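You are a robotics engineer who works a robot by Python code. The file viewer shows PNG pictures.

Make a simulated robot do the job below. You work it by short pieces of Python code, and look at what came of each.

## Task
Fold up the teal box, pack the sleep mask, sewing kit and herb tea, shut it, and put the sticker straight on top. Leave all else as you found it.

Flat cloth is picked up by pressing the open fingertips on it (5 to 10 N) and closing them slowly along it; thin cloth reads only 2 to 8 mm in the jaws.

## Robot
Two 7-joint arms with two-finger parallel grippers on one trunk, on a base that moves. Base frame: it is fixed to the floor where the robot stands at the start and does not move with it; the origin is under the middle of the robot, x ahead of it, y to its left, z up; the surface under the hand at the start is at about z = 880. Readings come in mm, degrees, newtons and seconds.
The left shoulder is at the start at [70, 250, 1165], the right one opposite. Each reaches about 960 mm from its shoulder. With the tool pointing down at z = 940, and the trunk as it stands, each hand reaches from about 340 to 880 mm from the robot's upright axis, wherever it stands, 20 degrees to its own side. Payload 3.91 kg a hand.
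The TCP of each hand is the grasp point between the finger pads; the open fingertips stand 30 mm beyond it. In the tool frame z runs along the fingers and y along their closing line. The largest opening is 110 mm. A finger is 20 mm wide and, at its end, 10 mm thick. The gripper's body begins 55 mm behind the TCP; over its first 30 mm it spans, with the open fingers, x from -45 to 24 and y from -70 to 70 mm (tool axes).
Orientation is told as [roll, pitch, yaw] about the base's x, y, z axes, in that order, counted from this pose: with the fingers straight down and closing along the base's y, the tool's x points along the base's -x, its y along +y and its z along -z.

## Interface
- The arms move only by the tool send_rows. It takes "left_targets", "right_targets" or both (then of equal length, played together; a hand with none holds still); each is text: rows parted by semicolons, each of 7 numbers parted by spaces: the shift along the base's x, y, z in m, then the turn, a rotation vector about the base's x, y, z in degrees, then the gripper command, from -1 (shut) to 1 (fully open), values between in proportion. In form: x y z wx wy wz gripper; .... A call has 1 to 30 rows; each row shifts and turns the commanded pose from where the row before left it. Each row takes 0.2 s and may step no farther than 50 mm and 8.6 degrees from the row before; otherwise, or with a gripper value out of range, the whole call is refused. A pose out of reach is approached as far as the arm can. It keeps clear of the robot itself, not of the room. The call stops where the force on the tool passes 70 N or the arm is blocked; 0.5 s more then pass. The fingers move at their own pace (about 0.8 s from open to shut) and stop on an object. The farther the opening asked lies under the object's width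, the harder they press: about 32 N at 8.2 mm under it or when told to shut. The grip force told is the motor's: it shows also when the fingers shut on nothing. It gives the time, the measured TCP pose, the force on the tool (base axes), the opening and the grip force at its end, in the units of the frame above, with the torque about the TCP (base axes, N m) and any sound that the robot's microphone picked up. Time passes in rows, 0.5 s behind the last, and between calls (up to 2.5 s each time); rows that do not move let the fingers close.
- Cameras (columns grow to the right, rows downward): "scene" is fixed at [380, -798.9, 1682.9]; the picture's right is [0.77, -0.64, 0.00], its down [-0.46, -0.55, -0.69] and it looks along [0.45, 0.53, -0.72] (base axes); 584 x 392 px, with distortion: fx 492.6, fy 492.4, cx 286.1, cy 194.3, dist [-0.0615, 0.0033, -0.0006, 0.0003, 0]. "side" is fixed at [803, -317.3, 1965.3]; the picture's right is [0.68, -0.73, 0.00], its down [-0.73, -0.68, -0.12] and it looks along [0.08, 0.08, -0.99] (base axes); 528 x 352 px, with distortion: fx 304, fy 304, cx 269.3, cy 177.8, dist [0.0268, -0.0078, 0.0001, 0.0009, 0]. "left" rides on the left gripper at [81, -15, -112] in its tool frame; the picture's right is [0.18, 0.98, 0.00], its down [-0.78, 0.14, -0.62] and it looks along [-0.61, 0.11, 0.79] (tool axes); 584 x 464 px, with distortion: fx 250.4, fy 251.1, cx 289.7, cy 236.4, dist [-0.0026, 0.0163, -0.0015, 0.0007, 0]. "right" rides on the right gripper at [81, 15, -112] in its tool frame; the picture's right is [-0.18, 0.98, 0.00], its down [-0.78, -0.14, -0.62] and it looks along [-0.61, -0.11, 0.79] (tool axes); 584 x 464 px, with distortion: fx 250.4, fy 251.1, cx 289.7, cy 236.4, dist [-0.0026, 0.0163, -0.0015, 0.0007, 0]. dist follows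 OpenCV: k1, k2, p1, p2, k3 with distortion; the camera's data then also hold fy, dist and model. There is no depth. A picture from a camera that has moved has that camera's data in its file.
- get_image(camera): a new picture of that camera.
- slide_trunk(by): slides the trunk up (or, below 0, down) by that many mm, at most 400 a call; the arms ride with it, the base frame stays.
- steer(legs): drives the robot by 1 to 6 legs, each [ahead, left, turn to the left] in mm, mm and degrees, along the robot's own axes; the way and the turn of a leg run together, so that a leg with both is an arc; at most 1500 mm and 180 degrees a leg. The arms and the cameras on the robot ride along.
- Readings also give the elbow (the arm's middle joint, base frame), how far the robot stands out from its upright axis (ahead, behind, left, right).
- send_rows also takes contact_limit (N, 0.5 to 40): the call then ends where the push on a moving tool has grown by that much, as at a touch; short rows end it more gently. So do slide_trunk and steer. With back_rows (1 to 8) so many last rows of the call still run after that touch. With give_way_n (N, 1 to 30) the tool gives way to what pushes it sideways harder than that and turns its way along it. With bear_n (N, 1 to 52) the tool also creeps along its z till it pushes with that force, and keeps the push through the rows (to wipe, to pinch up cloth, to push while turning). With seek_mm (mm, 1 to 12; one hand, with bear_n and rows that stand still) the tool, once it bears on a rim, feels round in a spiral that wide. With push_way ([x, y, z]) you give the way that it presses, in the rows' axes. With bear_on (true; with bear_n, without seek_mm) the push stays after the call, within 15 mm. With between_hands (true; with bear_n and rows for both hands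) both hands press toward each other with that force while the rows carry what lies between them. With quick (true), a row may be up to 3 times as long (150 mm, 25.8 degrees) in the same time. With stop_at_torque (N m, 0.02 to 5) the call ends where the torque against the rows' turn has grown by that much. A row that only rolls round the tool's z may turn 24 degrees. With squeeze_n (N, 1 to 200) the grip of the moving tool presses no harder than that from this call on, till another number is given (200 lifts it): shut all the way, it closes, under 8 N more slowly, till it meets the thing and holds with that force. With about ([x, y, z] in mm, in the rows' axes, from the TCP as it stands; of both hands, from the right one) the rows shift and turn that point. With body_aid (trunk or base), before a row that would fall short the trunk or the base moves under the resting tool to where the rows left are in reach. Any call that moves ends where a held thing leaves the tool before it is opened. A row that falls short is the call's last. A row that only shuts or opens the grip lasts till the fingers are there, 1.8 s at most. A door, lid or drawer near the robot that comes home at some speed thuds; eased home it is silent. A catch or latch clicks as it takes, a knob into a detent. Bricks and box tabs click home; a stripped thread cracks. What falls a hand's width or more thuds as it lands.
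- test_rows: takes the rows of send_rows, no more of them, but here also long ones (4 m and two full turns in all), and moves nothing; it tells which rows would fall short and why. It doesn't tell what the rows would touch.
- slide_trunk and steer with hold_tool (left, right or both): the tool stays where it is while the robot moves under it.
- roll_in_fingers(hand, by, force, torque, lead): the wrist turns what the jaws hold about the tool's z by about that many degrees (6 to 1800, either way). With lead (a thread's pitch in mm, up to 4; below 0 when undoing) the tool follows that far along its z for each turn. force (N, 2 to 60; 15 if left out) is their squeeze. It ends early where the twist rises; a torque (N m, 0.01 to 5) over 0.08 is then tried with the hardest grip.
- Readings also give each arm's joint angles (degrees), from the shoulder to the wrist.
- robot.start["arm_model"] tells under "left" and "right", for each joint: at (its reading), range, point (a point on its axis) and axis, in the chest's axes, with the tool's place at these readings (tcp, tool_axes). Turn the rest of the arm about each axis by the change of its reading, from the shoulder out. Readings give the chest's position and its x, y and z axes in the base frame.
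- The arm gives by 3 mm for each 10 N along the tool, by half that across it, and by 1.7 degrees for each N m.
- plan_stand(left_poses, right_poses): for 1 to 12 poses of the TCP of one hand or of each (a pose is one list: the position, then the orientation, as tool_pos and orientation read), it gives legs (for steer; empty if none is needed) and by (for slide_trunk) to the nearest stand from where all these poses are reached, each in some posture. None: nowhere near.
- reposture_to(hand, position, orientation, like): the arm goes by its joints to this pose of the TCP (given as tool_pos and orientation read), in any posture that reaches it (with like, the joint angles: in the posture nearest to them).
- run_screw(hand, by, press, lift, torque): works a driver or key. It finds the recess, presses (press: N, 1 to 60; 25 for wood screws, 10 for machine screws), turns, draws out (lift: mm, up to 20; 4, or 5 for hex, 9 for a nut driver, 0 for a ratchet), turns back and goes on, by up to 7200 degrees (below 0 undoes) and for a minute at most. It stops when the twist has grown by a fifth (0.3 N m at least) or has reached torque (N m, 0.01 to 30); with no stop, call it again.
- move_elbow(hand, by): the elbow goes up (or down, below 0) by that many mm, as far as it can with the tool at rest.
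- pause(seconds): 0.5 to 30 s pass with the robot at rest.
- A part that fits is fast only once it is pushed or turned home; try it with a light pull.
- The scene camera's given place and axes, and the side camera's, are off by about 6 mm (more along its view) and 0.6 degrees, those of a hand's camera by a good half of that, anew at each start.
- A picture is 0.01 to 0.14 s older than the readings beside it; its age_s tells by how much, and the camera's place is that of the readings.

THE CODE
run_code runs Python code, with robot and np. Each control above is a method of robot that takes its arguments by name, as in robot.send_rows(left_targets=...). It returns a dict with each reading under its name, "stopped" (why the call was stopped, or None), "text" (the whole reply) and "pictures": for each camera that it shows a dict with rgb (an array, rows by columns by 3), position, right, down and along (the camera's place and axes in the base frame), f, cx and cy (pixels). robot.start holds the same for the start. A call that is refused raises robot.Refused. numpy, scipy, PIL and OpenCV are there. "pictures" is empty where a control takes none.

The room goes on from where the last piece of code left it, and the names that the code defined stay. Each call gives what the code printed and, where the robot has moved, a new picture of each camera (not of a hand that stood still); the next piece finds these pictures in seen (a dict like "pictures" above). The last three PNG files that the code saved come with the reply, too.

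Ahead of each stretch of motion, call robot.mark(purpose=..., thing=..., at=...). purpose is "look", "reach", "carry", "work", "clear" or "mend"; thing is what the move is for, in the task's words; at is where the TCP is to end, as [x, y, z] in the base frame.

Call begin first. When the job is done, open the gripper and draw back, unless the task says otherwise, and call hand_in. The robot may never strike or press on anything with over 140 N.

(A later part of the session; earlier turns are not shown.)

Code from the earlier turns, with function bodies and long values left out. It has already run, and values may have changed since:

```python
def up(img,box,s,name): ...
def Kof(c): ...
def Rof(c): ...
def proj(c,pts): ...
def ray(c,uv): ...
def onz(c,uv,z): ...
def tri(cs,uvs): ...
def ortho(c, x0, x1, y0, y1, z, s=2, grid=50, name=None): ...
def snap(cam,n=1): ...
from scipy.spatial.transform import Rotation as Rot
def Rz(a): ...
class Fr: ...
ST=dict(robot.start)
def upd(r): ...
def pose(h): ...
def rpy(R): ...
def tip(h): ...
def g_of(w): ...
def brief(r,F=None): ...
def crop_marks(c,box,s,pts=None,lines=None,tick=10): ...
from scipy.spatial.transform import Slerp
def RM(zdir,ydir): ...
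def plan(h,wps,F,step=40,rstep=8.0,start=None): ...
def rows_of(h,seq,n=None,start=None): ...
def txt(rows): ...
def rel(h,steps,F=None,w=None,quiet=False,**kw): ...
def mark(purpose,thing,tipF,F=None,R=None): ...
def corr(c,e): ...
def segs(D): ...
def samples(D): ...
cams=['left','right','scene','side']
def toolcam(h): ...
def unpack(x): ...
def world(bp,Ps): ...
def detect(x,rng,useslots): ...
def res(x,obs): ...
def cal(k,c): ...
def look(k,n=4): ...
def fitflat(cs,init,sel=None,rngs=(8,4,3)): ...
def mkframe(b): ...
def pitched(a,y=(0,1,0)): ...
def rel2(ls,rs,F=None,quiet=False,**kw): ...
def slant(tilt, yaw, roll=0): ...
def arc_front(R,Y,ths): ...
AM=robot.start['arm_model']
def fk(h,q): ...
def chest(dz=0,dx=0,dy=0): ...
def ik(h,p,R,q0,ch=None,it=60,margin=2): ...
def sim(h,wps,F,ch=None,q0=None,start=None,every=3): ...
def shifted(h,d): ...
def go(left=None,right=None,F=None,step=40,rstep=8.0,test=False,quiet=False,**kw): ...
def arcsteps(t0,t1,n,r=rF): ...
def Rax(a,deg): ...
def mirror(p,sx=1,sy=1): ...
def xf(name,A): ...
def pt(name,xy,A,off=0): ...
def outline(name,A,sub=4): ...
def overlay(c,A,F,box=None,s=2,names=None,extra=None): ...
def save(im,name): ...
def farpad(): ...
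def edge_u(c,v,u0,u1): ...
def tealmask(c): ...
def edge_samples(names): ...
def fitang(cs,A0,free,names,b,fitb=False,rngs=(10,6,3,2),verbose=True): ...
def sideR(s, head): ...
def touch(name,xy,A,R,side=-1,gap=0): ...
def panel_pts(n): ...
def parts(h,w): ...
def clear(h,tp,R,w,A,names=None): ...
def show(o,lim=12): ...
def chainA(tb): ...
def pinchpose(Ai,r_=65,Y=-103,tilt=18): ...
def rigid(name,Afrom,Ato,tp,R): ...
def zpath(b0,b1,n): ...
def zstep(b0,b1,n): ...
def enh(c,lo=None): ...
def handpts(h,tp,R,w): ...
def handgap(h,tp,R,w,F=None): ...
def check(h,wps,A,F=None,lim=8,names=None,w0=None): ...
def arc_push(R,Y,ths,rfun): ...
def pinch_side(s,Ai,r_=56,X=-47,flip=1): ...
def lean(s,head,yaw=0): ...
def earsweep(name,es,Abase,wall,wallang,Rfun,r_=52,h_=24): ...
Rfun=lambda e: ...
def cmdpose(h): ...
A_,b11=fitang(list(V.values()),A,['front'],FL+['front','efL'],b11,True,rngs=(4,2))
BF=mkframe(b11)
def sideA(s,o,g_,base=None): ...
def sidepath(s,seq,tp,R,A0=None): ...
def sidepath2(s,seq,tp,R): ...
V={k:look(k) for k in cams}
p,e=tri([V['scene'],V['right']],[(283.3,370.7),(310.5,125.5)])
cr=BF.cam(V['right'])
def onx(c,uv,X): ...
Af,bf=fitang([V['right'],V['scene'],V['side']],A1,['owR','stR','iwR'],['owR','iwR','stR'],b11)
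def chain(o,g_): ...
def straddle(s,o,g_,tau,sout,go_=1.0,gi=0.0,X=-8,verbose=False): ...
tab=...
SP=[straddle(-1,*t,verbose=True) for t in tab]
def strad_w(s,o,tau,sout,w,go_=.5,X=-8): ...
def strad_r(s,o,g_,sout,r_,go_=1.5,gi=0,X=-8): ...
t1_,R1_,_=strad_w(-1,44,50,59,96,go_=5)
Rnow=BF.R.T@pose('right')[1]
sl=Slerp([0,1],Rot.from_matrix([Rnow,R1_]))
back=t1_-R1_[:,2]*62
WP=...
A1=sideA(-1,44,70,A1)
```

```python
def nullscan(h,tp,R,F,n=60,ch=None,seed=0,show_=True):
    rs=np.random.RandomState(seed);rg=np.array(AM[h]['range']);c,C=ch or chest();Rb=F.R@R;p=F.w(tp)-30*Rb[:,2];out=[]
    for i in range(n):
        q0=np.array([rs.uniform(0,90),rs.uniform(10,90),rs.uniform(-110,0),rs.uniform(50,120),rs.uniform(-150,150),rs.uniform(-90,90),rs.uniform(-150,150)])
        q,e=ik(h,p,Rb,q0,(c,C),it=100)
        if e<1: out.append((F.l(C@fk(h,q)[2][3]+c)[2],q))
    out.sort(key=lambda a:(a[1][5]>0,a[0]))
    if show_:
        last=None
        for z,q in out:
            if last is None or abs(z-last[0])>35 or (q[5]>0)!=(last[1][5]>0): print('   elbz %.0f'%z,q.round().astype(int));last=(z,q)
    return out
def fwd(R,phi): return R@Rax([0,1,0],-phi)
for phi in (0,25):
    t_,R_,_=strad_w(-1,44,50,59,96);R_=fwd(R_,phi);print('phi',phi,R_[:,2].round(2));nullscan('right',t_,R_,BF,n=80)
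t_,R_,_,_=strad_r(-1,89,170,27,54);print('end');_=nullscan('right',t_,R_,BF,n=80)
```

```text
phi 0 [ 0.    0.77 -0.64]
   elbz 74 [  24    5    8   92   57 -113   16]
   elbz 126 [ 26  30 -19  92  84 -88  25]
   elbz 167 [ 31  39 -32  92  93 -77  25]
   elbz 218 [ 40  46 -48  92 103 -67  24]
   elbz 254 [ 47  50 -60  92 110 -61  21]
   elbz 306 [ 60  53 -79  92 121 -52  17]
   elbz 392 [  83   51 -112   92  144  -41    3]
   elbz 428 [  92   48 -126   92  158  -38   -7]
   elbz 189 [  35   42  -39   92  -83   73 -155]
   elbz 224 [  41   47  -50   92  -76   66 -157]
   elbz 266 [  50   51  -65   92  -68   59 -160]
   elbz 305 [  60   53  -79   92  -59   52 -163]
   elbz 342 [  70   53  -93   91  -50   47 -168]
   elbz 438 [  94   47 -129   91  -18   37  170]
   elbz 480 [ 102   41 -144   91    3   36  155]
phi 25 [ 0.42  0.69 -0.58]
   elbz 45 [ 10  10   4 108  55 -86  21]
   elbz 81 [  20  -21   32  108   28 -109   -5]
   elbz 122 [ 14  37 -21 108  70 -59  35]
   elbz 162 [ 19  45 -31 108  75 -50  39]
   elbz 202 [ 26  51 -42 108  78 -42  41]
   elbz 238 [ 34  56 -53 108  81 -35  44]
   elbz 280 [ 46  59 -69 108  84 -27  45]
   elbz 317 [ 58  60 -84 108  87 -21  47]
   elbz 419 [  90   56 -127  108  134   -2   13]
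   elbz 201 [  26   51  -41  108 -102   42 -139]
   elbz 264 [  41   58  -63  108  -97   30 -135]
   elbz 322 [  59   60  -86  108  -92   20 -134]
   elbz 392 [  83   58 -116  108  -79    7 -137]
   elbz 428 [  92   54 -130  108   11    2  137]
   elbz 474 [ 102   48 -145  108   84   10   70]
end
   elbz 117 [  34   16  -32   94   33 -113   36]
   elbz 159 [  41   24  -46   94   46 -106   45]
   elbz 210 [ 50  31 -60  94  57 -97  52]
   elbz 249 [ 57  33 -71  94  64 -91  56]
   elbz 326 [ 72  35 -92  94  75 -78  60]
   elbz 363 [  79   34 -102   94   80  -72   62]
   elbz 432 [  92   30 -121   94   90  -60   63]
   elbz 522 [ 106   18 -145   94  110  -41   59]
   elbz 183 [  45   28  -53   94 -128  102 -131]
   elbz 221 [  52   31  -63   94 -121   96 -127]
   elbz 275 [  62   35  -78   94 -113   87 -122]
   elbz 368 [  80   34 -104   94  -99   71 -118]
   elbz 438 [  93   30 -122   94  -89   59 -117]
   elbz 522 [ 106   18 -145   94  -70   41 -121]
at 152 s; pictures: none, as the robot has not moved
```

```python
c_,C_=chest()
qa=np.array(ST['right_joint angles'],float);qb=np.array([44,48,-55,92,107,-64,22.])
def Rq(h,q): return BF.R.T@C_@fk(h,q)[1]
Rm=[]
for u_,q6 in((.3,-42),(.6,-38)):
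    q=qa+(qb-qa)*u_;q[5]=q6;Rm.append(Rq('right',q));print(Rm[-1][:,2].round(2),Rm[-1][:,0].round(2))
t1_,R1_,_=strad_w(-1,44,50,59,98,go_=5)
back=t1_-R1_[:,2]*66
WP=[([-118,-165,140],Rm[0],56),([-100,-200,142],Rm[1],98),(back+[-15,-6,3],R1_,98),(back+R1_[:,2]*25,R1_,98),(t1_,R1_,98,22)]
check('right',WP,A1,lim=16)
go(right=WP,F=BF,test=True)
sim('right',WP,BF,every=2)
```

```text
[ 0.82  0.34 -0.46] [ 0.57 -0.4   0.72]
[ 0.57  0.49 -0.66] [ 0.21 -0.86 -0.46]
36 [  -8. -164.  102.] 98 f+:13(iwR) zmin body 107 zf 56
37 [  -8. -148.   88.] 98 f+:13(iwR) f+up:13(iwR) f-:8(stR) zmin body 94 zf 43
38 [  -8. -132.   75.] 98 f+up:13(iwR) f-:6(owR) f-up:11(stR) zmin body 81 zf 30
39 rows: every row is in reach
0 [   2   43  -53  130  -59  -63 -127] err 0 tip [-106. -136.  119.] elb [-502. -464.  126.] wrist(chest) [ 266. -183. -296.]
2 [   1   45  -50  134  -45  -62 -122] err 0 tip [-108. -142.  124.] elb [-504. -475.  135.] wrist(chest) [ 267. -197. -264.]
4 [   1   48  -45  138  -31  -61 -115] err 0 tip [-111. -149.  128.] elb [-504. -490.  150.] wrist(chest) [ 271. -216. -235.]
6 [   1   52  -40  140  -17  -58 -107] err 0 tip [-114. -155.  133.] elb [-505. -510.  172.] wrist(chest) [ 278. -241. -211.]
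8 [  0  57 -34 141  -3 -52 -98] err 0 tip [-117. -162.  138.] elb [-507. -532.  201.] wrist(chest) [ 288. -269. -192.]
10 [  0  59 -30 141   8 -49 -89] err 0 tip [-116. -168.  140.] elb [-508. -542.  216.] wrist(chest) [ 298. -287. -179.]
12 [  0  59 -26 140  18 -52 -81] err 0 tip [-113. -175.  141.] elb [-505. -540.  214.] wrist(chest) [ 311. -294. -166.]
14 [  1  58 -23 139  28 -54 -73] err 0 tip [-110. -181.  141.] elb [-503. -540.  213.] wrist(chest) [ 324. -305. -155.]
16 [  1  58 -19 137  38 -55 -65] err 0 tip [-107. -187.  141.] elb [-502. -539.  212.] wrist(chest) [ 339. -319. -146.]
18 [  1  57 -15 135  48 -56 -58] err 0 tip [-103. -194.  142.] elb [-503. -538.  210.] wrist(chest) [ 353. -335. -141.]
20 [  0  57 -11 132  57 -56 -51] err 0 tip [-100. -200.  142.] elb [-506. -535.  206.] wrist(chest) [ 367. -353. -140.]
22 [  6  53 -13 129  61 -65 -40] err 0 tip [ -90. -199.  139.] elb [-478. -522.  191.] wrist(chest) [ 394. -351. -129.]
24 [ 12  50 -15 125  66 -73 -29] err 0 tip [ -79. -197.  136.] elb [-452. -508.  180.] wrist(chest) [ 423. -352. -122.]
26 [ 16  47 -15 120  70 -79 -19] err 0 tip [ -69. -196.  133.] elb [-429. -495.  172.] wrist(chest) [ 454. -356. -119.]
28 [ 20  45 -16 115  75 -84  -9] err 0 tip [ -59. -194.  131.] elb [-409. -481.  165.] wrist(chest) [ 484. -363. -122.]
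30 [ 22  42 -16 109  80 -87   1] err 0 tip [ -49. -193.  128.] elb [-392. -468.  160.] wrist(chest) [ 512. -373. -129.]
32 [ 24  40 -16 103  84 -90  11] err 0 tip [ -38. -191.  125.] elb [-379. -456.  155.] wrist(chest) [ 538. -385. -141.]
34 [ 25  38 -15  97  88 -91  20] err 0 tip [ -28. -190.  122.] elb [-369. -444.  149.] wrist(chest) [ 559. -397. -156.]
36 [ 27  34 -17  92  87 -90  25] err 0 tip [  -8. -164.  102.] elb [-353. -420.  139.] wrist(chest) [ 583. -378. -184.]
38 [ 26  31 -20  91  84 -87  24] err 0 tip [  -8. -132.   75.] elb [-353. -402.  127.] wrist(chest) [ 583. -346. -211.]
at 152 s; pictures: scene, side
```

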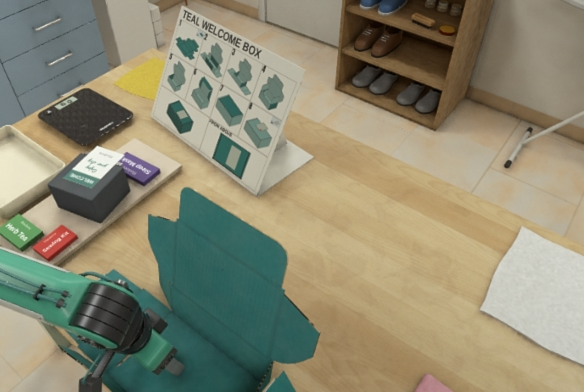

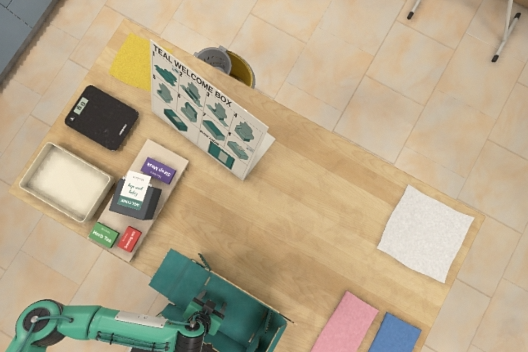

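```python
def jpath(h,qa,qb,w,A,n=12,F=None,ch=None):
    F=F or BF;c,C=ch or chest();out=[]
    for u_ in np.linspace(0,1,n+1):
        q=qa+(qb-qa)*u_;t,Q,pts,_=fk(h,q);R=F.R.T@C@Q;tp=F.l(C@t+c)+30*R[:,2];out.append((tp,R))
        print('%.2f'%u_,tp.round(),R[:,2].round(2),'elb',F.l(C@pts[3]+c).round(),show(clear(h,tp,R,w,A),25))
    return out
t1_,R1_,_=strad_w(-1,44,50,59,98,go_=5)
back=t1_-R1_[:,2]*72
Rb=BF.R@R1_
qb,e=ik('right',BF.w(back)-30*Rb[:,2],Rb,[50,51,-65,92,-68,59,-160]);print(qb.round(),e)
JP=jpath('right',qa,qb,56,A1)
```

```text
[  52.   57.  -62.   92.  -63.   64. -162.] 0.04970082151215147
0.00 [-107. -129.  119.] [1.   0.01 0.01] elb [-500. -457.  121.] f-:16(front) zmin body 35
0.08 [ -83. -102.  123.] [0.98 0.17 0.05] elb [-479. -464.  129.] f+:15(iwR) f-:12(front) f-up:19(front) zmin body 28
0.17 [-64. -79. 123.] [0.94 0.33 0.06] elb [-459. -471.  138.] f-:9(front) f-up:4(front) zmin body 26
0.25 [-48. -61. 122.] [0.88 0.48 0.05] elb [-439. -477.  150.] body:16(front) f-:18(front) f-up:0(front) zmin body 29
0.33 [-36. -49. 118.] [0.8  0.61 0.01] elb [-421. -483.  162.] body:-2(front) body2:21(iwR) f-:24(front) f-up:-3(front) zmin body 39
0.42 [-27. -43. 112.] [ 0.7   0.71 -0.05] elb [-405. -489.  176.] body:-13(front) body2:-1(iwR) f-up:-3(front) zmin body 47
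0.50 [-19. -44. 106.] [ 0.61  0.79 -0.12] elb [-390. -495.  191.] body:-13(front) body2:-13(iwR) f-up:2(efR) zmin body 51
0.58 [-13. -53. 101.] [ 0.5   0.84 -0.21] elb [-377. -501.  207.] body:-15(iwR) body2:-7(iwR) f+up:22(iwR) f-up:-8(efR) zmin body 57
0.67 [ -8. -68.  98.] [ 0.4   0.86 -0.3 ] elb [-365. -507.  223.] body:-15(iwR) body2:8(iwR) f+up:18(iwR) f-:21(efR) f-up:-8(efR) zmin body 66
0.75 [ -5. -90.  97.] [ 0.3   0.87 -0.4 ] elb [-355. -513.  240.] body:9(iwR) f+up:17(iwR) f-:0(efR) f-up:-8(iwR) zmin body 78
0.83 [  -4. -118.  100.] [ 0.2   0.85 -0.49] elb [-346. -518.  258.] f+:15(iwR) f+up:13(iwR) f-:5(iwR) f-up:-7(iwR) zmin body 91
0.92 [  -5. -151.  108.] [ 0.1   0.81 -0.57] elb [-340. -523.  276.] f+:5(iwR) f+up:19(iwR) f-:1(iwR) zmin body 109
1.00 [  -8. -187.  122.] [ 0.    0.77 -0.64] elb [-335. -528.  294.]  zmin body 132
at 152 s; pictures: none, as the robot has not moved
```

```python
def mkWP(dp,phi=0):
    t1_,R1_,_=strad_w(-1,44,50,59,98,go_=5);R1_=fwd(R1_,phi)
    sl=Slerp([0,1],Rot.from_matrix([Rnow,R1_]))
    def dn(R,a):
        ax=np.cross(R[:,2],[0,0,-1.]);return Rax(ax/np.linalg.norm(ax),a)@R
    back=t1_-R1_[:,2]*66
    return [([-112,-165,135],dn(sl(.35).as_matrix(),dp),98),([-80,back[1]-14,back[2]+10],dn(sl(.8).as_matrix(),dp/2),98),(back+[-8,-4,2],R1_,98),(back+R1_[:,2]*25,R1_,98),(t1_,R1_,98,22)]
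for dp in (0,8,14):
    WP=mkWP(dp);print('dp',dp)
    go(right=WP,F=BF,test=True)
    sim('right',WP,BF,every=2)
check('right',mkWP(8),A1,lim=16)
```

```text
dp 0
20 rows: every row is in reach
0 [   3   48  -56  128  -65  -58 -129] err 0 tip [-106. -138.  120.] elb [-497. -487.  148.] wrist(chest) [ 267. -206. -311.]
2 [   5   58  -56  129  -66  -46 -127] err 0 tip [-108. -149.  126.] elb [-492. -533.  204.] wrist(chest) [ 274. -260. -303.]
4 [   8   66  -56  129  -71  -34 -122] err 0 tip [-111. -160.  132.] elb [-489. -563.  258.] wrist(chest) [ 288. -311. -289.]
6 [  11   72  -55  126  -86  -20 -108] err 0 tip [-107. -170.  134.] elb [-486. -580.  298.] wrist(chest) [ 317. -356. -271.]
8 [  32   77  -70  121 -131  -13  -65] err 0 tip [ -98. -179.  132.] elb [-461. -588.  339.] wrist(chest) [ 359. -393. -252.]
10 [  79   76 -116  116 -162  -20  -36] err 0 tip [ -89. -188.  130.] elb [-413. -586.  399.] wrist(chest) [ 406. -418. -229.]
12 [ 109   65 -145  110 -162  -29  -34] err 40 tip [ -80. -197.  128.] elb [-351. -561.  473.] wrist(chest) [ 466. -423. -183.]
13 [ 112   60 -145  107 -162  -32  -32] err 71 tip [ -64. -194.  126.] elb [-323. -543.  493.] wrist(chest) [ 504. -410. -158.]
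14 [ 113   54 -145  103 -162  -36  -31] err 96 tip [ -48. -192.  124.] elb [-296. -521.  512.] wrist(chest) [ 537. -394. -136.]
15 [ 115   49 -145   99 -162  -40  -31] err 119 tip [ -32. -189.  122.] elb [-273. -498.  528.] wrist(chest) [ 568. -377. -118.]
16 [ 115   44 -145   95 -162  -44  -31] err 138 tip [ -16. -187.  120.] elb [-251. -473.  541.] wrist(chest) [ 596. -358. -101.]
17 [ 111   41 -145   93 -162  -41  -32] err 107 tip [  -8. -164.  102.] elb [-229. -455.  525.] wrist(chest) [ 601. -341. -136.]
18 [ 108   39 -145   92 -162  -39  -33] err 90 tip [  -8. -148.   88.] elb [-218. -446.  514.] wrist(chest) [ 599. -330. -159.]
19 [ 106   37 -145   92 -162  -37  -34] err 72 tip [  -8. -132.   75.] elb [-208. -437.  502.] wrist(chest) [ 597. -319. -180.]
dp 8
19 rows: every row is in reach
0 [   4   48  -56  129  -62  -57 -131] err 0 tip [-106. -138.  120.] elb [-496. -489.  150.] wrist(chest) [ 267. -207. -306.]
2 [   7   59  -56  131  -58  -46 -133] err 0 tip [-108. -149.  126.] elb [-488. -537.  211.] wrist(chest) [ 274. -261. -288.]
4 [  11   69  -57  132  -54  -32 -135] err 0 tip [-111. -160.  132.] elb [-482. -569.  273.] wrist(chest) [ 290. -310. -263.]
6 [  16   74  -56  129  -56  -16 -135] err 0 tip [-107. -170.  134.] elb [-481. -584.  314.] wrist(chest) [ 320. -352. -243.]
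8 [   5   72  -36  124  -66    8 -132] err 0 tip [ -98. -179.  132.] elb [-497. -580.  296.] wrist(chest) [ 362. -387. -229.]
10 [   8   69  -31  118  -64   29 -141] err 0 tip [ -89. -188.  130.] elb [-485. -572.  278.] wrist(chest) [ 408. -412. -210.]
12 [  18   66  -33  111  -66   47 -148] err 0 tip [ -80. -197.  128.] elb [-455. -563.  268.] wrist(chest) [ 456. -424. -189.]
14 [  32   56  -38  100  -71   65 -154] err 0 tip [ -37. -190.  122.] elb [-388. -528.  240.] wrist(chest) [ 536. -411. -174.]
16 [  39   48  -43   92  -76   72 -157] err 0 tip [  -8. -164.  102.] elb [-341. -494.  224.] wrist(chest) [ 583. -378. -184.]
18 [  38   45  -45   91  -79   69 -157] err 0 tip [  -8. -132.   75.] elb [-334. -477.  208.] wrist(chest) [ 583. -346. -211.]
dp 14
19 rows: every row is in reach
0 [   4   48  -56  129  -61  -57 -132] err 0 tip [-106. -138.  120.] elb [-495. -490.  152.] wrist(chest) [ 268. -208. -302.]
2 [   8   60  -57  132  -52  -46 -137] err 0 tip [-108. -149.  126.] elb [-483. -541.  217.] wrist(chest) [ 276. -262. -276.]
4 [  15   70  -59  134  -41  -33 -145] err 0 tip [-111. -160.  132.] elb [-475. -573.  284.] wrist(chest) [ 294. -309. -244.]
6 [  25   76  -63  131  -30  -16 -156] err 0 tip [-107. -170.  134.] elb [-469. -587.  330.] wrist(chest) [ 324. -348. -223.]
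8 [  48   79  -83  125  -21    0 -169] err 0 tip [ -98. -179.  132.] elb [-450. -591.  366.] wrist(chest) [ 366. -382. -212.]
10 [  75   77 -107  119  -31   14 -165] err 0 tip [ -89. -188.  130.] elb [-421. -589.  396.] wrist(chest) [ 411. -406. -196.]
12 [  82   74 -109  112  -39   29 -165] err 0 tip [ -80. -197.  128.] elb [-397. -582.  405.] wrist(chest) [ 458. -418. -179.]
14 [  80   65 -104  100  -41   44 -170] err 0 tip [ -37. -190.  122.] elb [-340. -556.  393.] wrist(chest) [ 537. -409. -171.]
16 [  72   57  -93   92  -48   51 -170] err 0 tip [  -8. -164.  102.] elb [-301. -527.  357.] wrist(chest) [ 583. -378. -184.]
18 [  70   53  -94   91  -50   47 -169] err 0 tip [  -8. -132.   75.] elb [-285. -512.  343.] wrist(chest) [ 583. -346. -211.]
0 [-106. -138.  120.] 83 f-:14(front) zmin body 39 zf 39
16 [  -8. -164.  102.] 98 f+:13(iwR) zmin body 107 zf 56
17 [  -8. -148.   88.] 98 f+:13(iwR) f+up:13(iwR) f-:8(stR) zmin body 94 zf 43
18 [  -8. -132.   75.] 98 f+up:13(iwR) f-:6(owR) f-up:11(stR) zmin body 81 zf 30
at 152 s; pictures: scene, side
```

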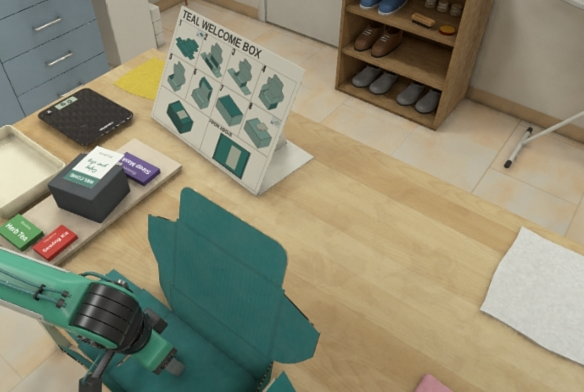

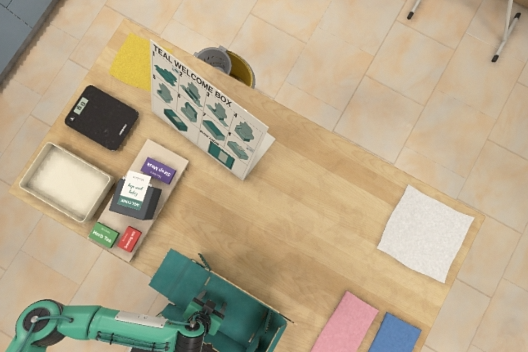

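```python
WP=mkWP(7);WP[0]=(WP[0][0],WP[0][1],56)
mark('reach','teal box right side wall',WP[-1][0],BF,WP[-1][1])
r=go(right=WP[:3]+[(WP[3][0]-WP[3][1][:,2]*8,WP[3][1],98)],F=BF)
V={k:look(k) for k in cams}
save(overlay(V['right'],A1,BF,s=2),'a.png')
```

```text
t 156.3 stopped: None
  left tip [ 8.4 63.2  5.9] z-axis [ 0.25  0.   -0.97] y-axis [-0.  1.  0.] F [ 1.2  2.5 17.2] w 69.0 gf 0.0 q [61, 19, -83, 92, 49, -83, 72] elb [-188.  409.  244.]
  right tip [  -6.9 -168.   105.6] z-axis [-0.    0.77 -0.64] y-axis [-0.    0.64  0.77] F [-0.4 -0.1 -0.3] w 97.7 gf 0.1 q [38, 48, -41, 93, -77, 73, -156] elb [-343. -497.  220.]
  | right joints allow a turn about the tool's z of: [340.0, -10.0]
  | robot x, y, heading: [-116.9, -522.7, 12.6]
at 156 s; pictures: scene, right, side, a.png
```

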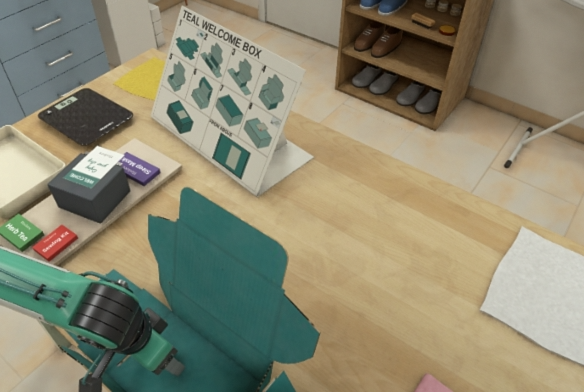

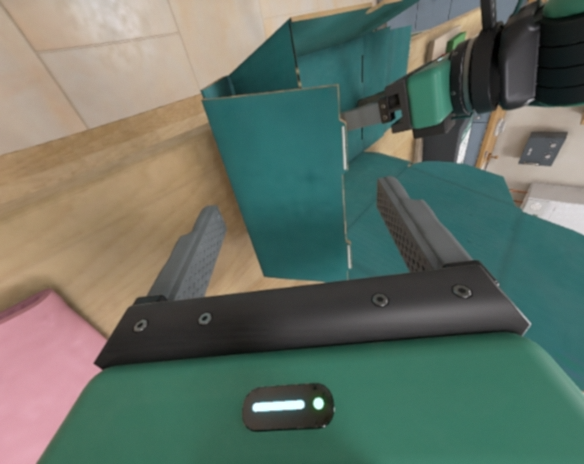

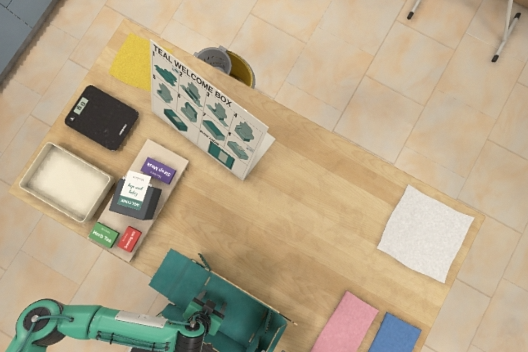

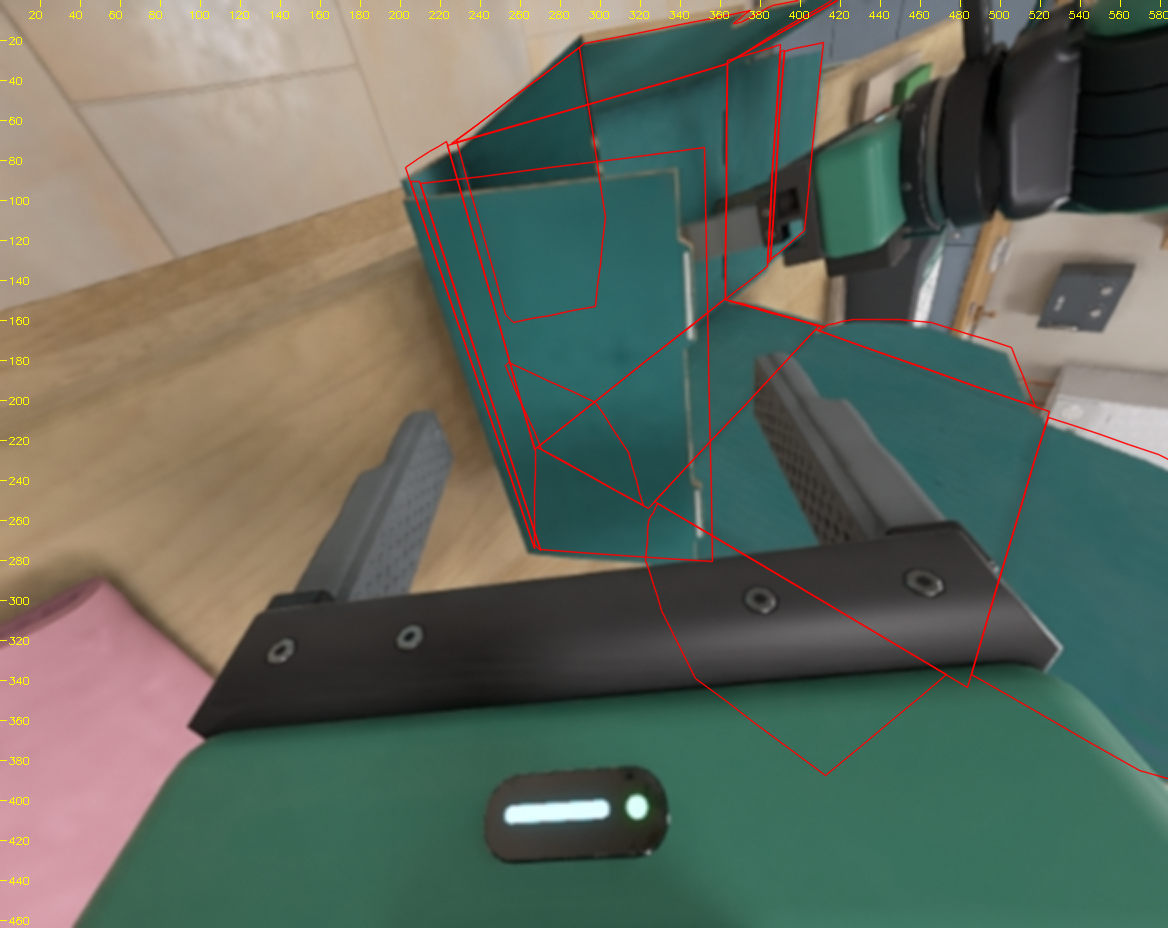

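```python
Vr0=cr
cr=BF.cam(V['right'])
save(crop_marks(V['right'],(190,60,370,290),5),'a.png')
for nm,a,b in [('iw end front',(322.5,178.5),(338.5,84)),('iw root front',(311.5,257.5),(202,99)),('ow top front',(305,262),(201,90.5))]:
    p,e=tri([Vr0,cr],[a,b]);print(nm,p.round(1),np.round(e,1))
print(onx(cr,(264.5,275.5),73.5).round(1))
```

```text
iw end front [ -67.6 -147.5  126.9] [0.1 0.1]
iw root front [ -70.7 -178.5   58. ] [0. 0.]
ow top front [ -74.1 -174.3   53.1] [0. 0.]
[[  73.5 -179.    59.5]]
at 156 s; pictures: a.png
```

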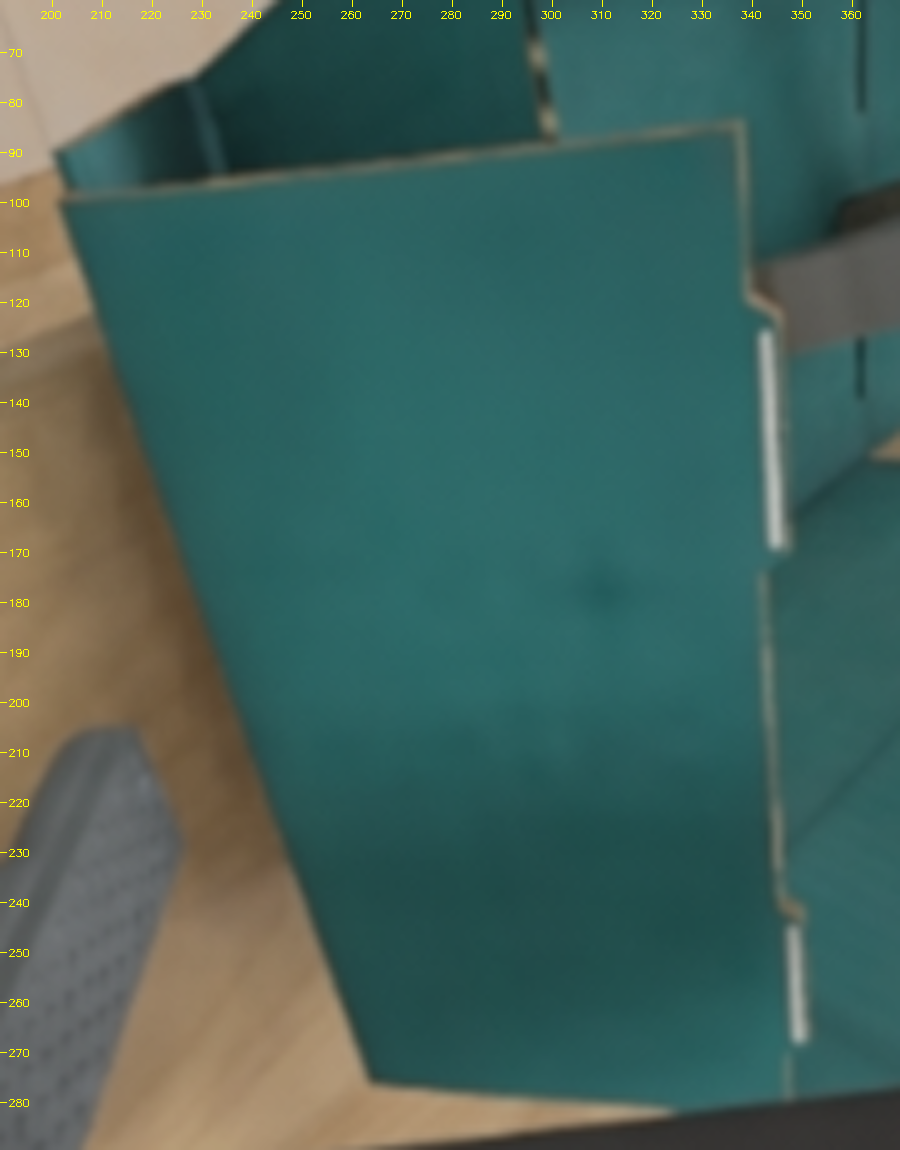

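```python
W1=[strad_w(-1,41.5,50,58,98,go_=5,X=-5)+(20,)]
for o,ta,w_ in [(48,50,98),(55,50,98),(62,50,98),(69,50,98),(76,49,98),(82,47.5,98),(87,45,78),(88,42,78)]:
    t_,R_,_=strad_w(-1,o,ta,58,w_,X=-5);W1.append((t_,R_,w_,20))
# keep the outer finger still while the grip narrows: width is commanded with the row that shifts the hand
for w in W1: print(w[0].round(1),w[2])
mark('work','teal box right side wall',W1[-1][0],BF,W1[-1][1])
W1[-2]=(W1[-2][0]+0,W1[-2][1],90,20)
if go(right=W1,F=BF,test=True):
    r=go(right=W1,F=BF)
V={k:look(k) for k in cams}
A1=sideA(-1,88,70,A1);A1.update(efR=88,ebR=88)
save(overlay(V['right'],A1,BF,s=2),'a.png')
```

```text
[  -5.  -133.1   72.5] 98
[  -5.  -125.6   80.7] 98
[  -5.  -120.2   85.2] 98
[  -5.  -114.3   89.1] 98
[  -5.  -107.9   92.3] 98
[  -5.  -100.6   94. ] 98
[ -5.  -93.7  94.5] 98
[ -5.  -94.2  86.6] 78
[ -5.  -91.8  85.2] 78
11 rows: every row is in reach
t 158.9 stopped: None
  left tip [ 8.4 63.2  5.9] z-axis [ 0.25  0.   -0.97] y-axis [-0.  1.  0.] F [ 0.8  2.7 18.2] w 69.0 gf 0.1 q [61, 19, -83, 92, 49, -83, 72] elb [-185.  408.  244.]
  right tip [ -5.4 -93.1  85.6] z-axis [-0.    0.67 -0.74] y-axis [-0.    0.74  0.67] F [ 0.6 -1.  -0.1] w 77.8 gf 0.6 q [43, 42, -48, 96, -90, 72, -144] elb [-306. -457.  211.]
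  | right joints allow a turn about the tool's z of: [310.0, -20.0]
  | robot x, y, heading: [-116.9, -522.7, 12.6]
at 159 s; pictures: scene, right, side, a.png
```

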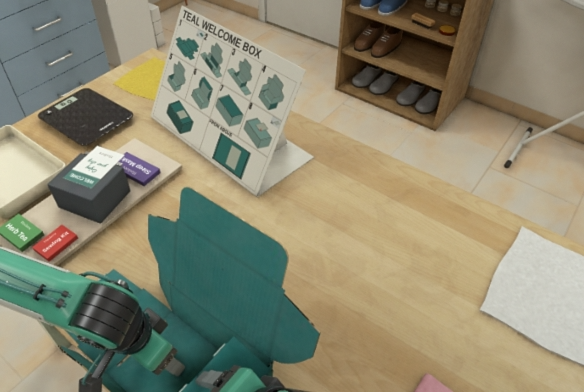

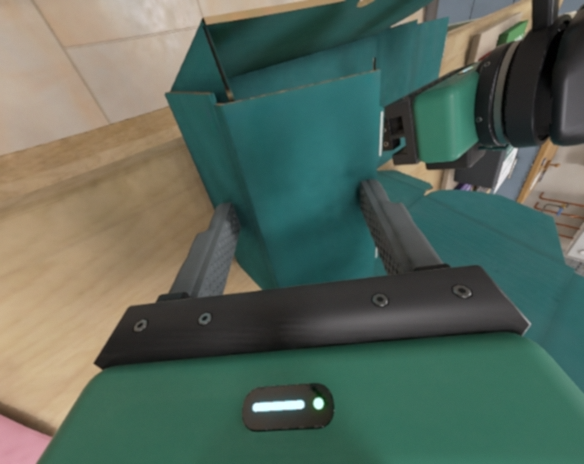

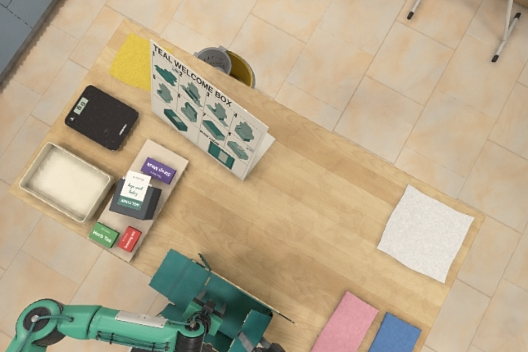

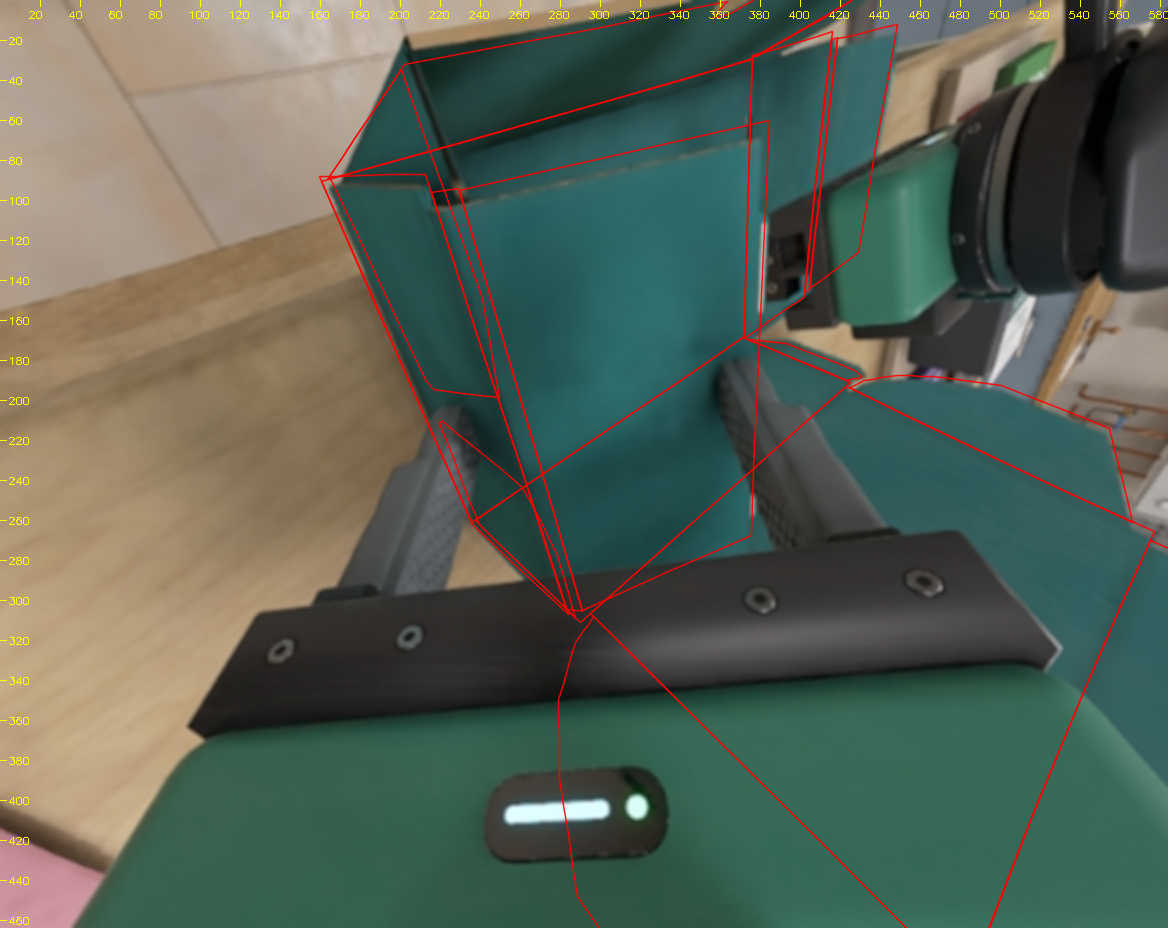

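```python
cr=BF.cam(V['right'])
save(crop_marks(dict(V['right'],rgb=enh(V['right']['rgb']) if 0 else np.clip(V['right']['rgb']*1.6,0,255).astype(np.uint8)),(150,0,310,130),7),'a.png')
save(overlay(V['side'],A1,BF,box=(190,260,310,352),s=8),'b.png')
print('base corner',onz(cr,(166,92),0).round(1),'ow top',onx(cr,(214,92),-75).round(1),'iw root',onx(cr,(216,104),-71).round(1),'iw end',onx(cr,(379,70),-68).round(1))
for a in(66,68,70,72,74):
    print(a,proj(V['right'],BF.w(pt('front',[(-154.2,-115)],dict(A1,front=a))+[2,0,0])).round(1))
```

```text
base corner [[ -74.3 -113.6    0. ]] ow top [[ -75.  -117.8   76.3]] iw root [[ -71.  -120.5   80.1]] iw end [[-68.  -52.4 116.1]]
66 [[184.7  -4.5]]
68 [[188.9   4.2]]
70 [[192.8  12.9]]
72 [[196.7  21.5]]
74 [[200.3  30. ]]
at 159 s; pictures: a.png, b.png
```

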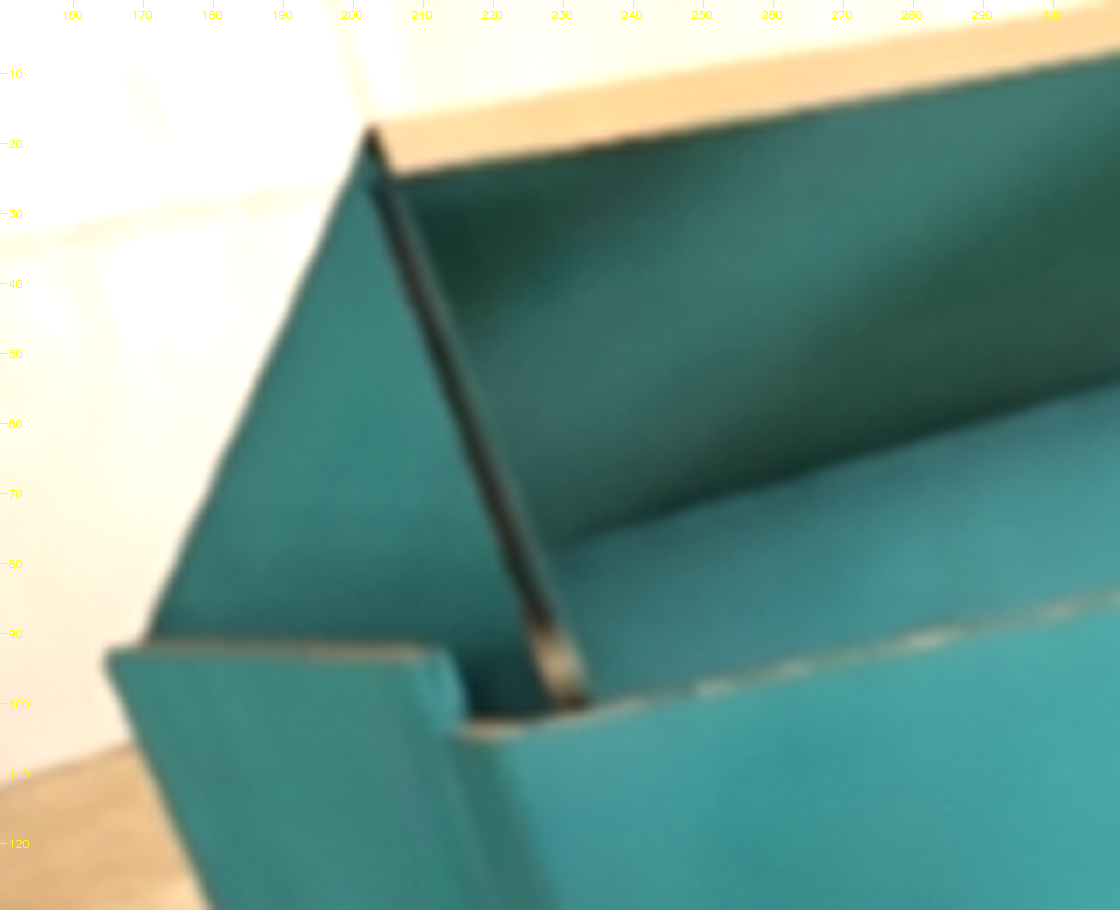

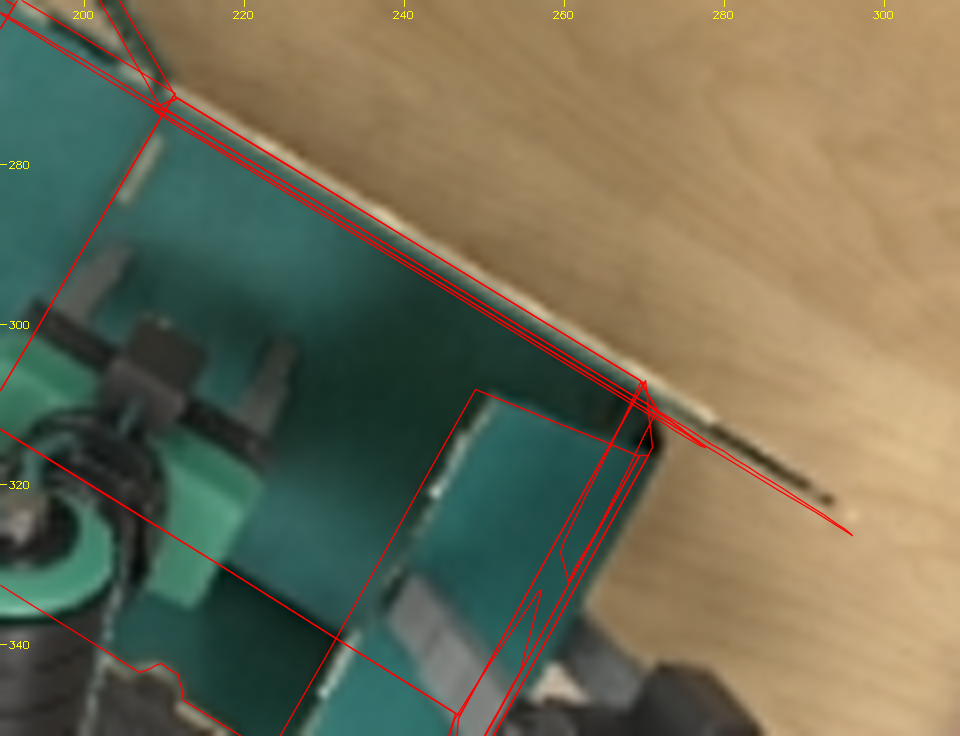

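```python
GG=np.array([66,72,80,90,100,110,120,130,140,150,160,170,180.]);SO=np.array([58,58,56,53,50,46,42,38,34,31,29,28,27.5]);TA=np.array([42,38,33,27,21,15.5,11,7,4,2,0,0,0.])
def st2(s,g_,X=-5,go_=1.5,o=89): return straddle(s,o,g_,np.interp(g_,GG,TA),np.interp(g_,GG,SO),go_=go_,gi=-.5,X=X)
def stage2(s,gs,w0,X=-5,go_=1.5):
    out=[];wl=w0;wq=[w0]
    for g_ in gs:
        t_,R_,w_=st2(s,g_,X,go_)
        if wl-w_>=3.5: wl=w_
        t_,R_,_=strad_w(s,89,np.interp(g_,GG,TA),np.interp(g_,GG,SO),wl,go_,X)
        wq.append(wl);out.append((t_,R_,wq[-2],30))
    out.append((t_,R_,wq[-1],30))
    return out
for g_ in GG: straddle(-1,89,g_,np.interp(g_,GG,TA),np.interp(g_,GG,SO),go_=1.5,gi=-.5,verbose=True)
W2=stage2(-1,[72,80,88,95,102,108,114,120,125,130,135,140,145,150],77.8)
for w in W2: print(w[0].round(1),round(w[2],1))
mark('work','teal box right inner wall',W2[-1][0],BF,W2[-1][1])
if go(right=W2,F=BF,test=True):
    r=go(right=W2,F=BF)
V={k:look(k) for k in cams}
A1=sideA(-1,89,150,A1);A1.update(efR=90,ebR=90,front=86,back=86)
save(overlay(V['right'],A1,BF,s=2),'a.png')
```

```text
o 89 g 66.0 tau 42.0 w 77.5 r_in 57 c [25.  85.1] apex depth 14
o 89 g 72.0 tau 38.0 w 73.7 r_in 55 c [25.3 81.8] apex depth 15
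o 89 g 80.0 tau 33.0 w 73.2 r_in 56 c [27.  77.1] apex depth 18
o 89 g 90.0 tau 27.0 w 72.3 r_in 57 c [28.5 70.6] apex depth 22
o 89 g 100.0 tau 21.0 w 70.2 r_in 59 c [29.2 63.7] apex depth 26
o 89 g 110.0 tau 15.5 w 67.8 r_in 61 c [29.1 56.2] apex depth 31
o 89 g 120.0 tau 11.0 w 62.5 r_in 61 c [27.2 49.1] apex depth 36
o 89 g 130.0 tau 7.0 w 55.8 r_in 60 c [24.3 42.5] apex depth 41
o 89 g 140.0 tau 4.0 w 47.8 r_in 59 c [20.5 36.8] apex depth 45
o 89 g 150.0 tau 2.0 w 38.5 r_in 57 c [16.  32.8] apex depth 48
o 89 g 160.0 tau 0.0 w 29.0 r_in 55 c [11.3 30.1] apex depth 50
o 89 g 170.0 tau 0.0 w 19.4 r_in 53 c [ 6.5 29.1] apex depth 51
o 89 g 180.0 tau 0.0 w 10.2 r_in 52 c [ 1.9 28.6] apex depth 52
[ -5.  -91.7  81.8] 77.8
[ -5.  -89.8  77.2] 73.7
[ -5.  -88.2  72.2] 73.7
[ -5.  -87.   67.6] 73.7
[ -5.  -87.8  62.2] 73.7
[ -5.  -87.1  57.9] 69.9
[ -5.  -88.6  53.3] 69.9
[ -5.  -88.2  49.4] 65.7
[ -5.  -91.2  45.8] 65.7
[ -5.  -91.   42.8] 59.2
[ -5.  -94.6  39.6] 59.2
[ -5.  -96.5  36.8] 51.9
[ -5.  -98.8  34.8] 47.8
[  -5.  -101.    32.8] 43.1
[  -5.  -101.    32.8] 38.5
15 rows: every row is in reach
t 161.8 stopped: stopped in row 13 (right hand): the force on the tool passed its limit at 73 N (the readings are from after the stop); the commanded pose is now the measured one
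  left tip [10.6 59.6  5.4] z-axis [ 0.26 -0.   -0.97] y-axis [ 0.  1. -0.] F [ 1.4 -1.6  4.6] w 69.1 gf 0.1 q [61, 19, -83, 91, 48, -83, 72] elb [-189.  407.  242.]
  right tip [  1.3 -84.5  79.8] z-axis [ 0.02  0.22 -0.98] y-axis [-0.01  0.98  0.22] F [ 1.3 -3.8  6.5] w 66.8 gf 0.1 q [56, 35, -63, 98, -110, 88, -126] elb [-238. -419.  245.]
  | right joints allow a turn about the tool's z of: [310.0, -50.0]
  | robot x, y, heading: [-116.8, -522.9, 12.5]
  | stops so far: 1, the hardest at 73 N
  | stopped in row 13 (right hand): the force on the tool passed its limit at 73 N (the readings are from after the stop); the commanded pose is now the measured one
at 162 s; hardest force stop 73 N; pictures: scene, right, left, side, a.png
```

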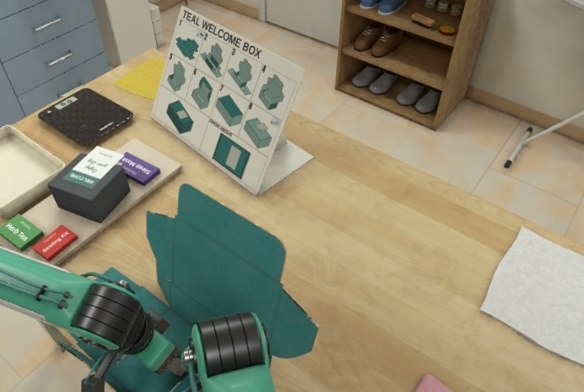

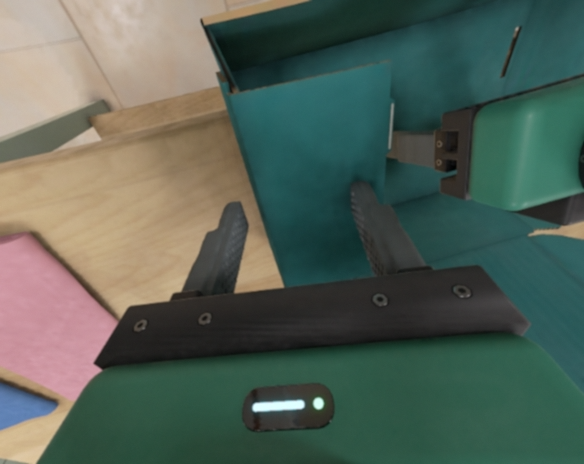

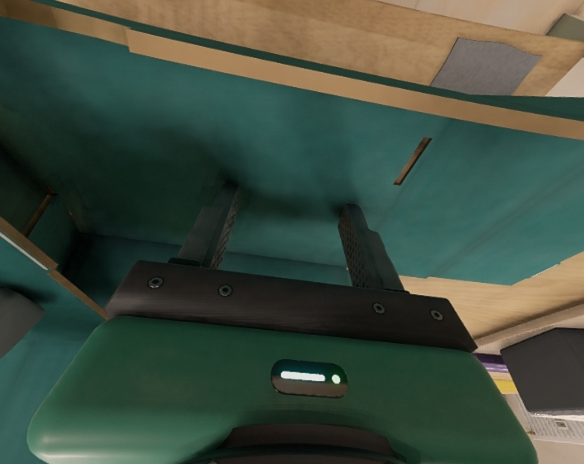

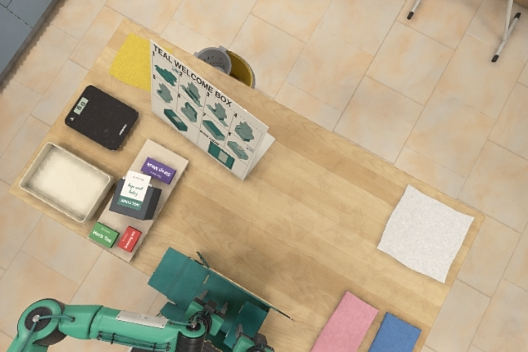

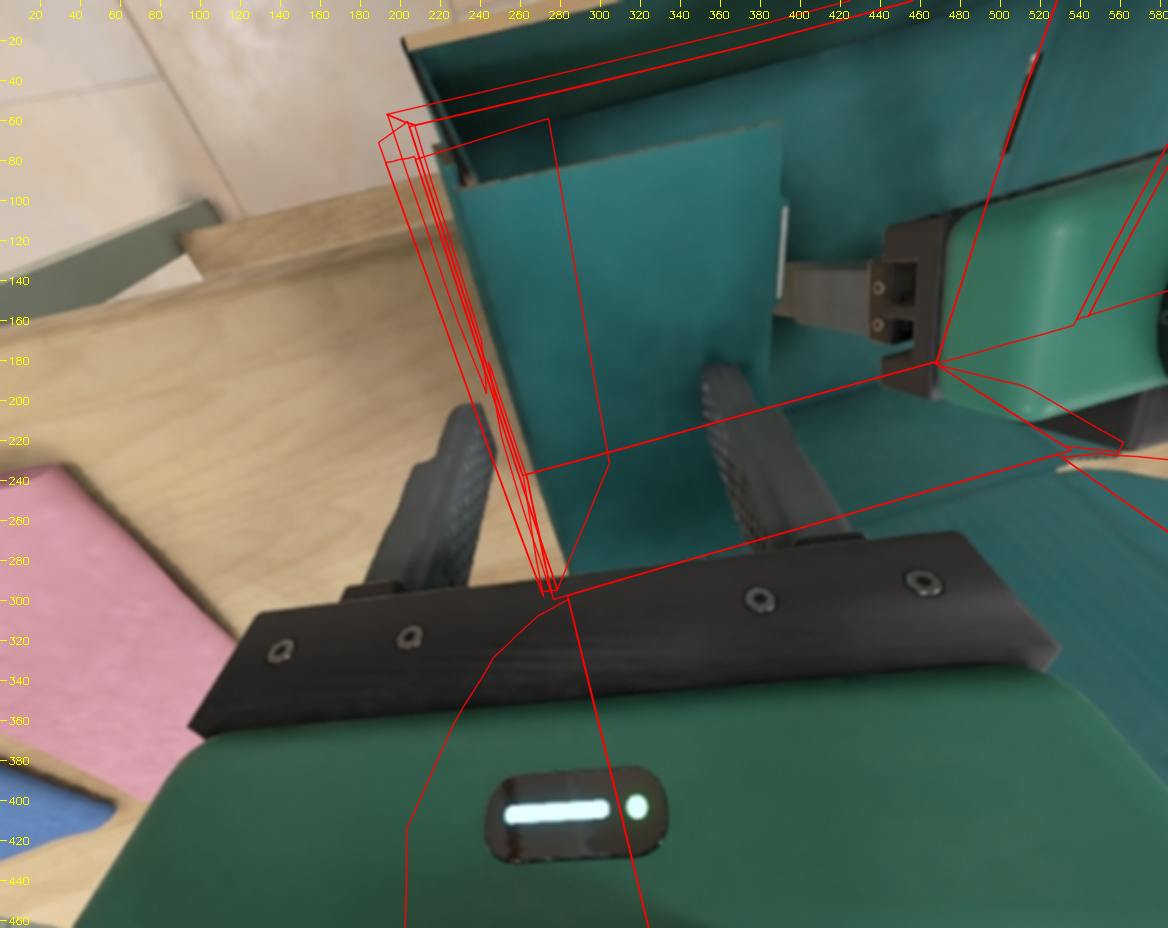

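```python
def br(c,g=1.6): return dict(c,rgb=np.clip(c['rgb'].astype(float)*g,0,255).astype(np.uint8))
cr=BF.cam(V['right'])
save(crop_marks(br(V['right']),(180,0,420,300),4),'a.png')
save(crop_marks(br(V['left'],2.2),(0,120,220,400),4),'b.png')
save(crop_marks(br(V['side'],1.3),(190,255,310,352),9),'c.png')
print('ow top',onx(cr,(219,73),-75).round(1),'iw root',onx(cr,(229,94),-71).round(1),'iw end',onx(cr,(390,60),-68).round(1))
print(r['text'])
```

```text
ow top [[ -75.  -106.3   87.6]] iw root [[ -71.  -104.1  116.4]] iw end [[-68.  -43.4 107.1]]
t: 161.8
left_tool_pos: [461.2, -379.1, 914.4]
left_orientation: [-0.1, -14.8, 12.2]
left_wrist_force: [1.7, -1.3, 4.6]
left_moment: [0.1, 0.0, -0.02]
left_width: 69.1
left_grip_force: 0.1
left_joint angles: [60.9, 19.0, -82.7, 91.4, 48.3, -83.1, 72.2]
left_elbow: [200.4, -79.7, 1122.2]
right_tool_pos: [490.8, -526.9, 989.1]
right_orientation: [12.7, -1.1, 12.3]
right_wrist_force: [2.1, -3.4, 6.5]
right_moment: [0.23, 0.11, -0.04]
right_width: 66.8
right_grip_force: 0.1
right_joint angles: [56.2, 34.7, -62.8, 97.6, -110.1, 88.1, -125.6]
right_elbow: [326.9, -897.6, 1125.1]
right joints allow a turn about the tool's z of: [310.0, -50.0]
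trunk travel left (down, up): [-744.0, 196.0]
robot x, y, heading: [-116.8, -522.9, 12.5]
stands out: [646.0, 290.0, 430.0, 549.0]
chest position: [-113.1, -520.7, 1307.0]
chest axes: [[0.9773, 0.2119, -0.0031], [-0.2119, 0.9773, 0.0018], [0.0034, -0.0011, 1.0]]
stops so far: 1, the hardest at 73 N
stopped in row 13 (right hand): the force on the tool passed its limit at 73 N (the readings are from after the stop); the commanded pose is now the measured one
at 162 s; pictures: a.png, b.png, c.png
```

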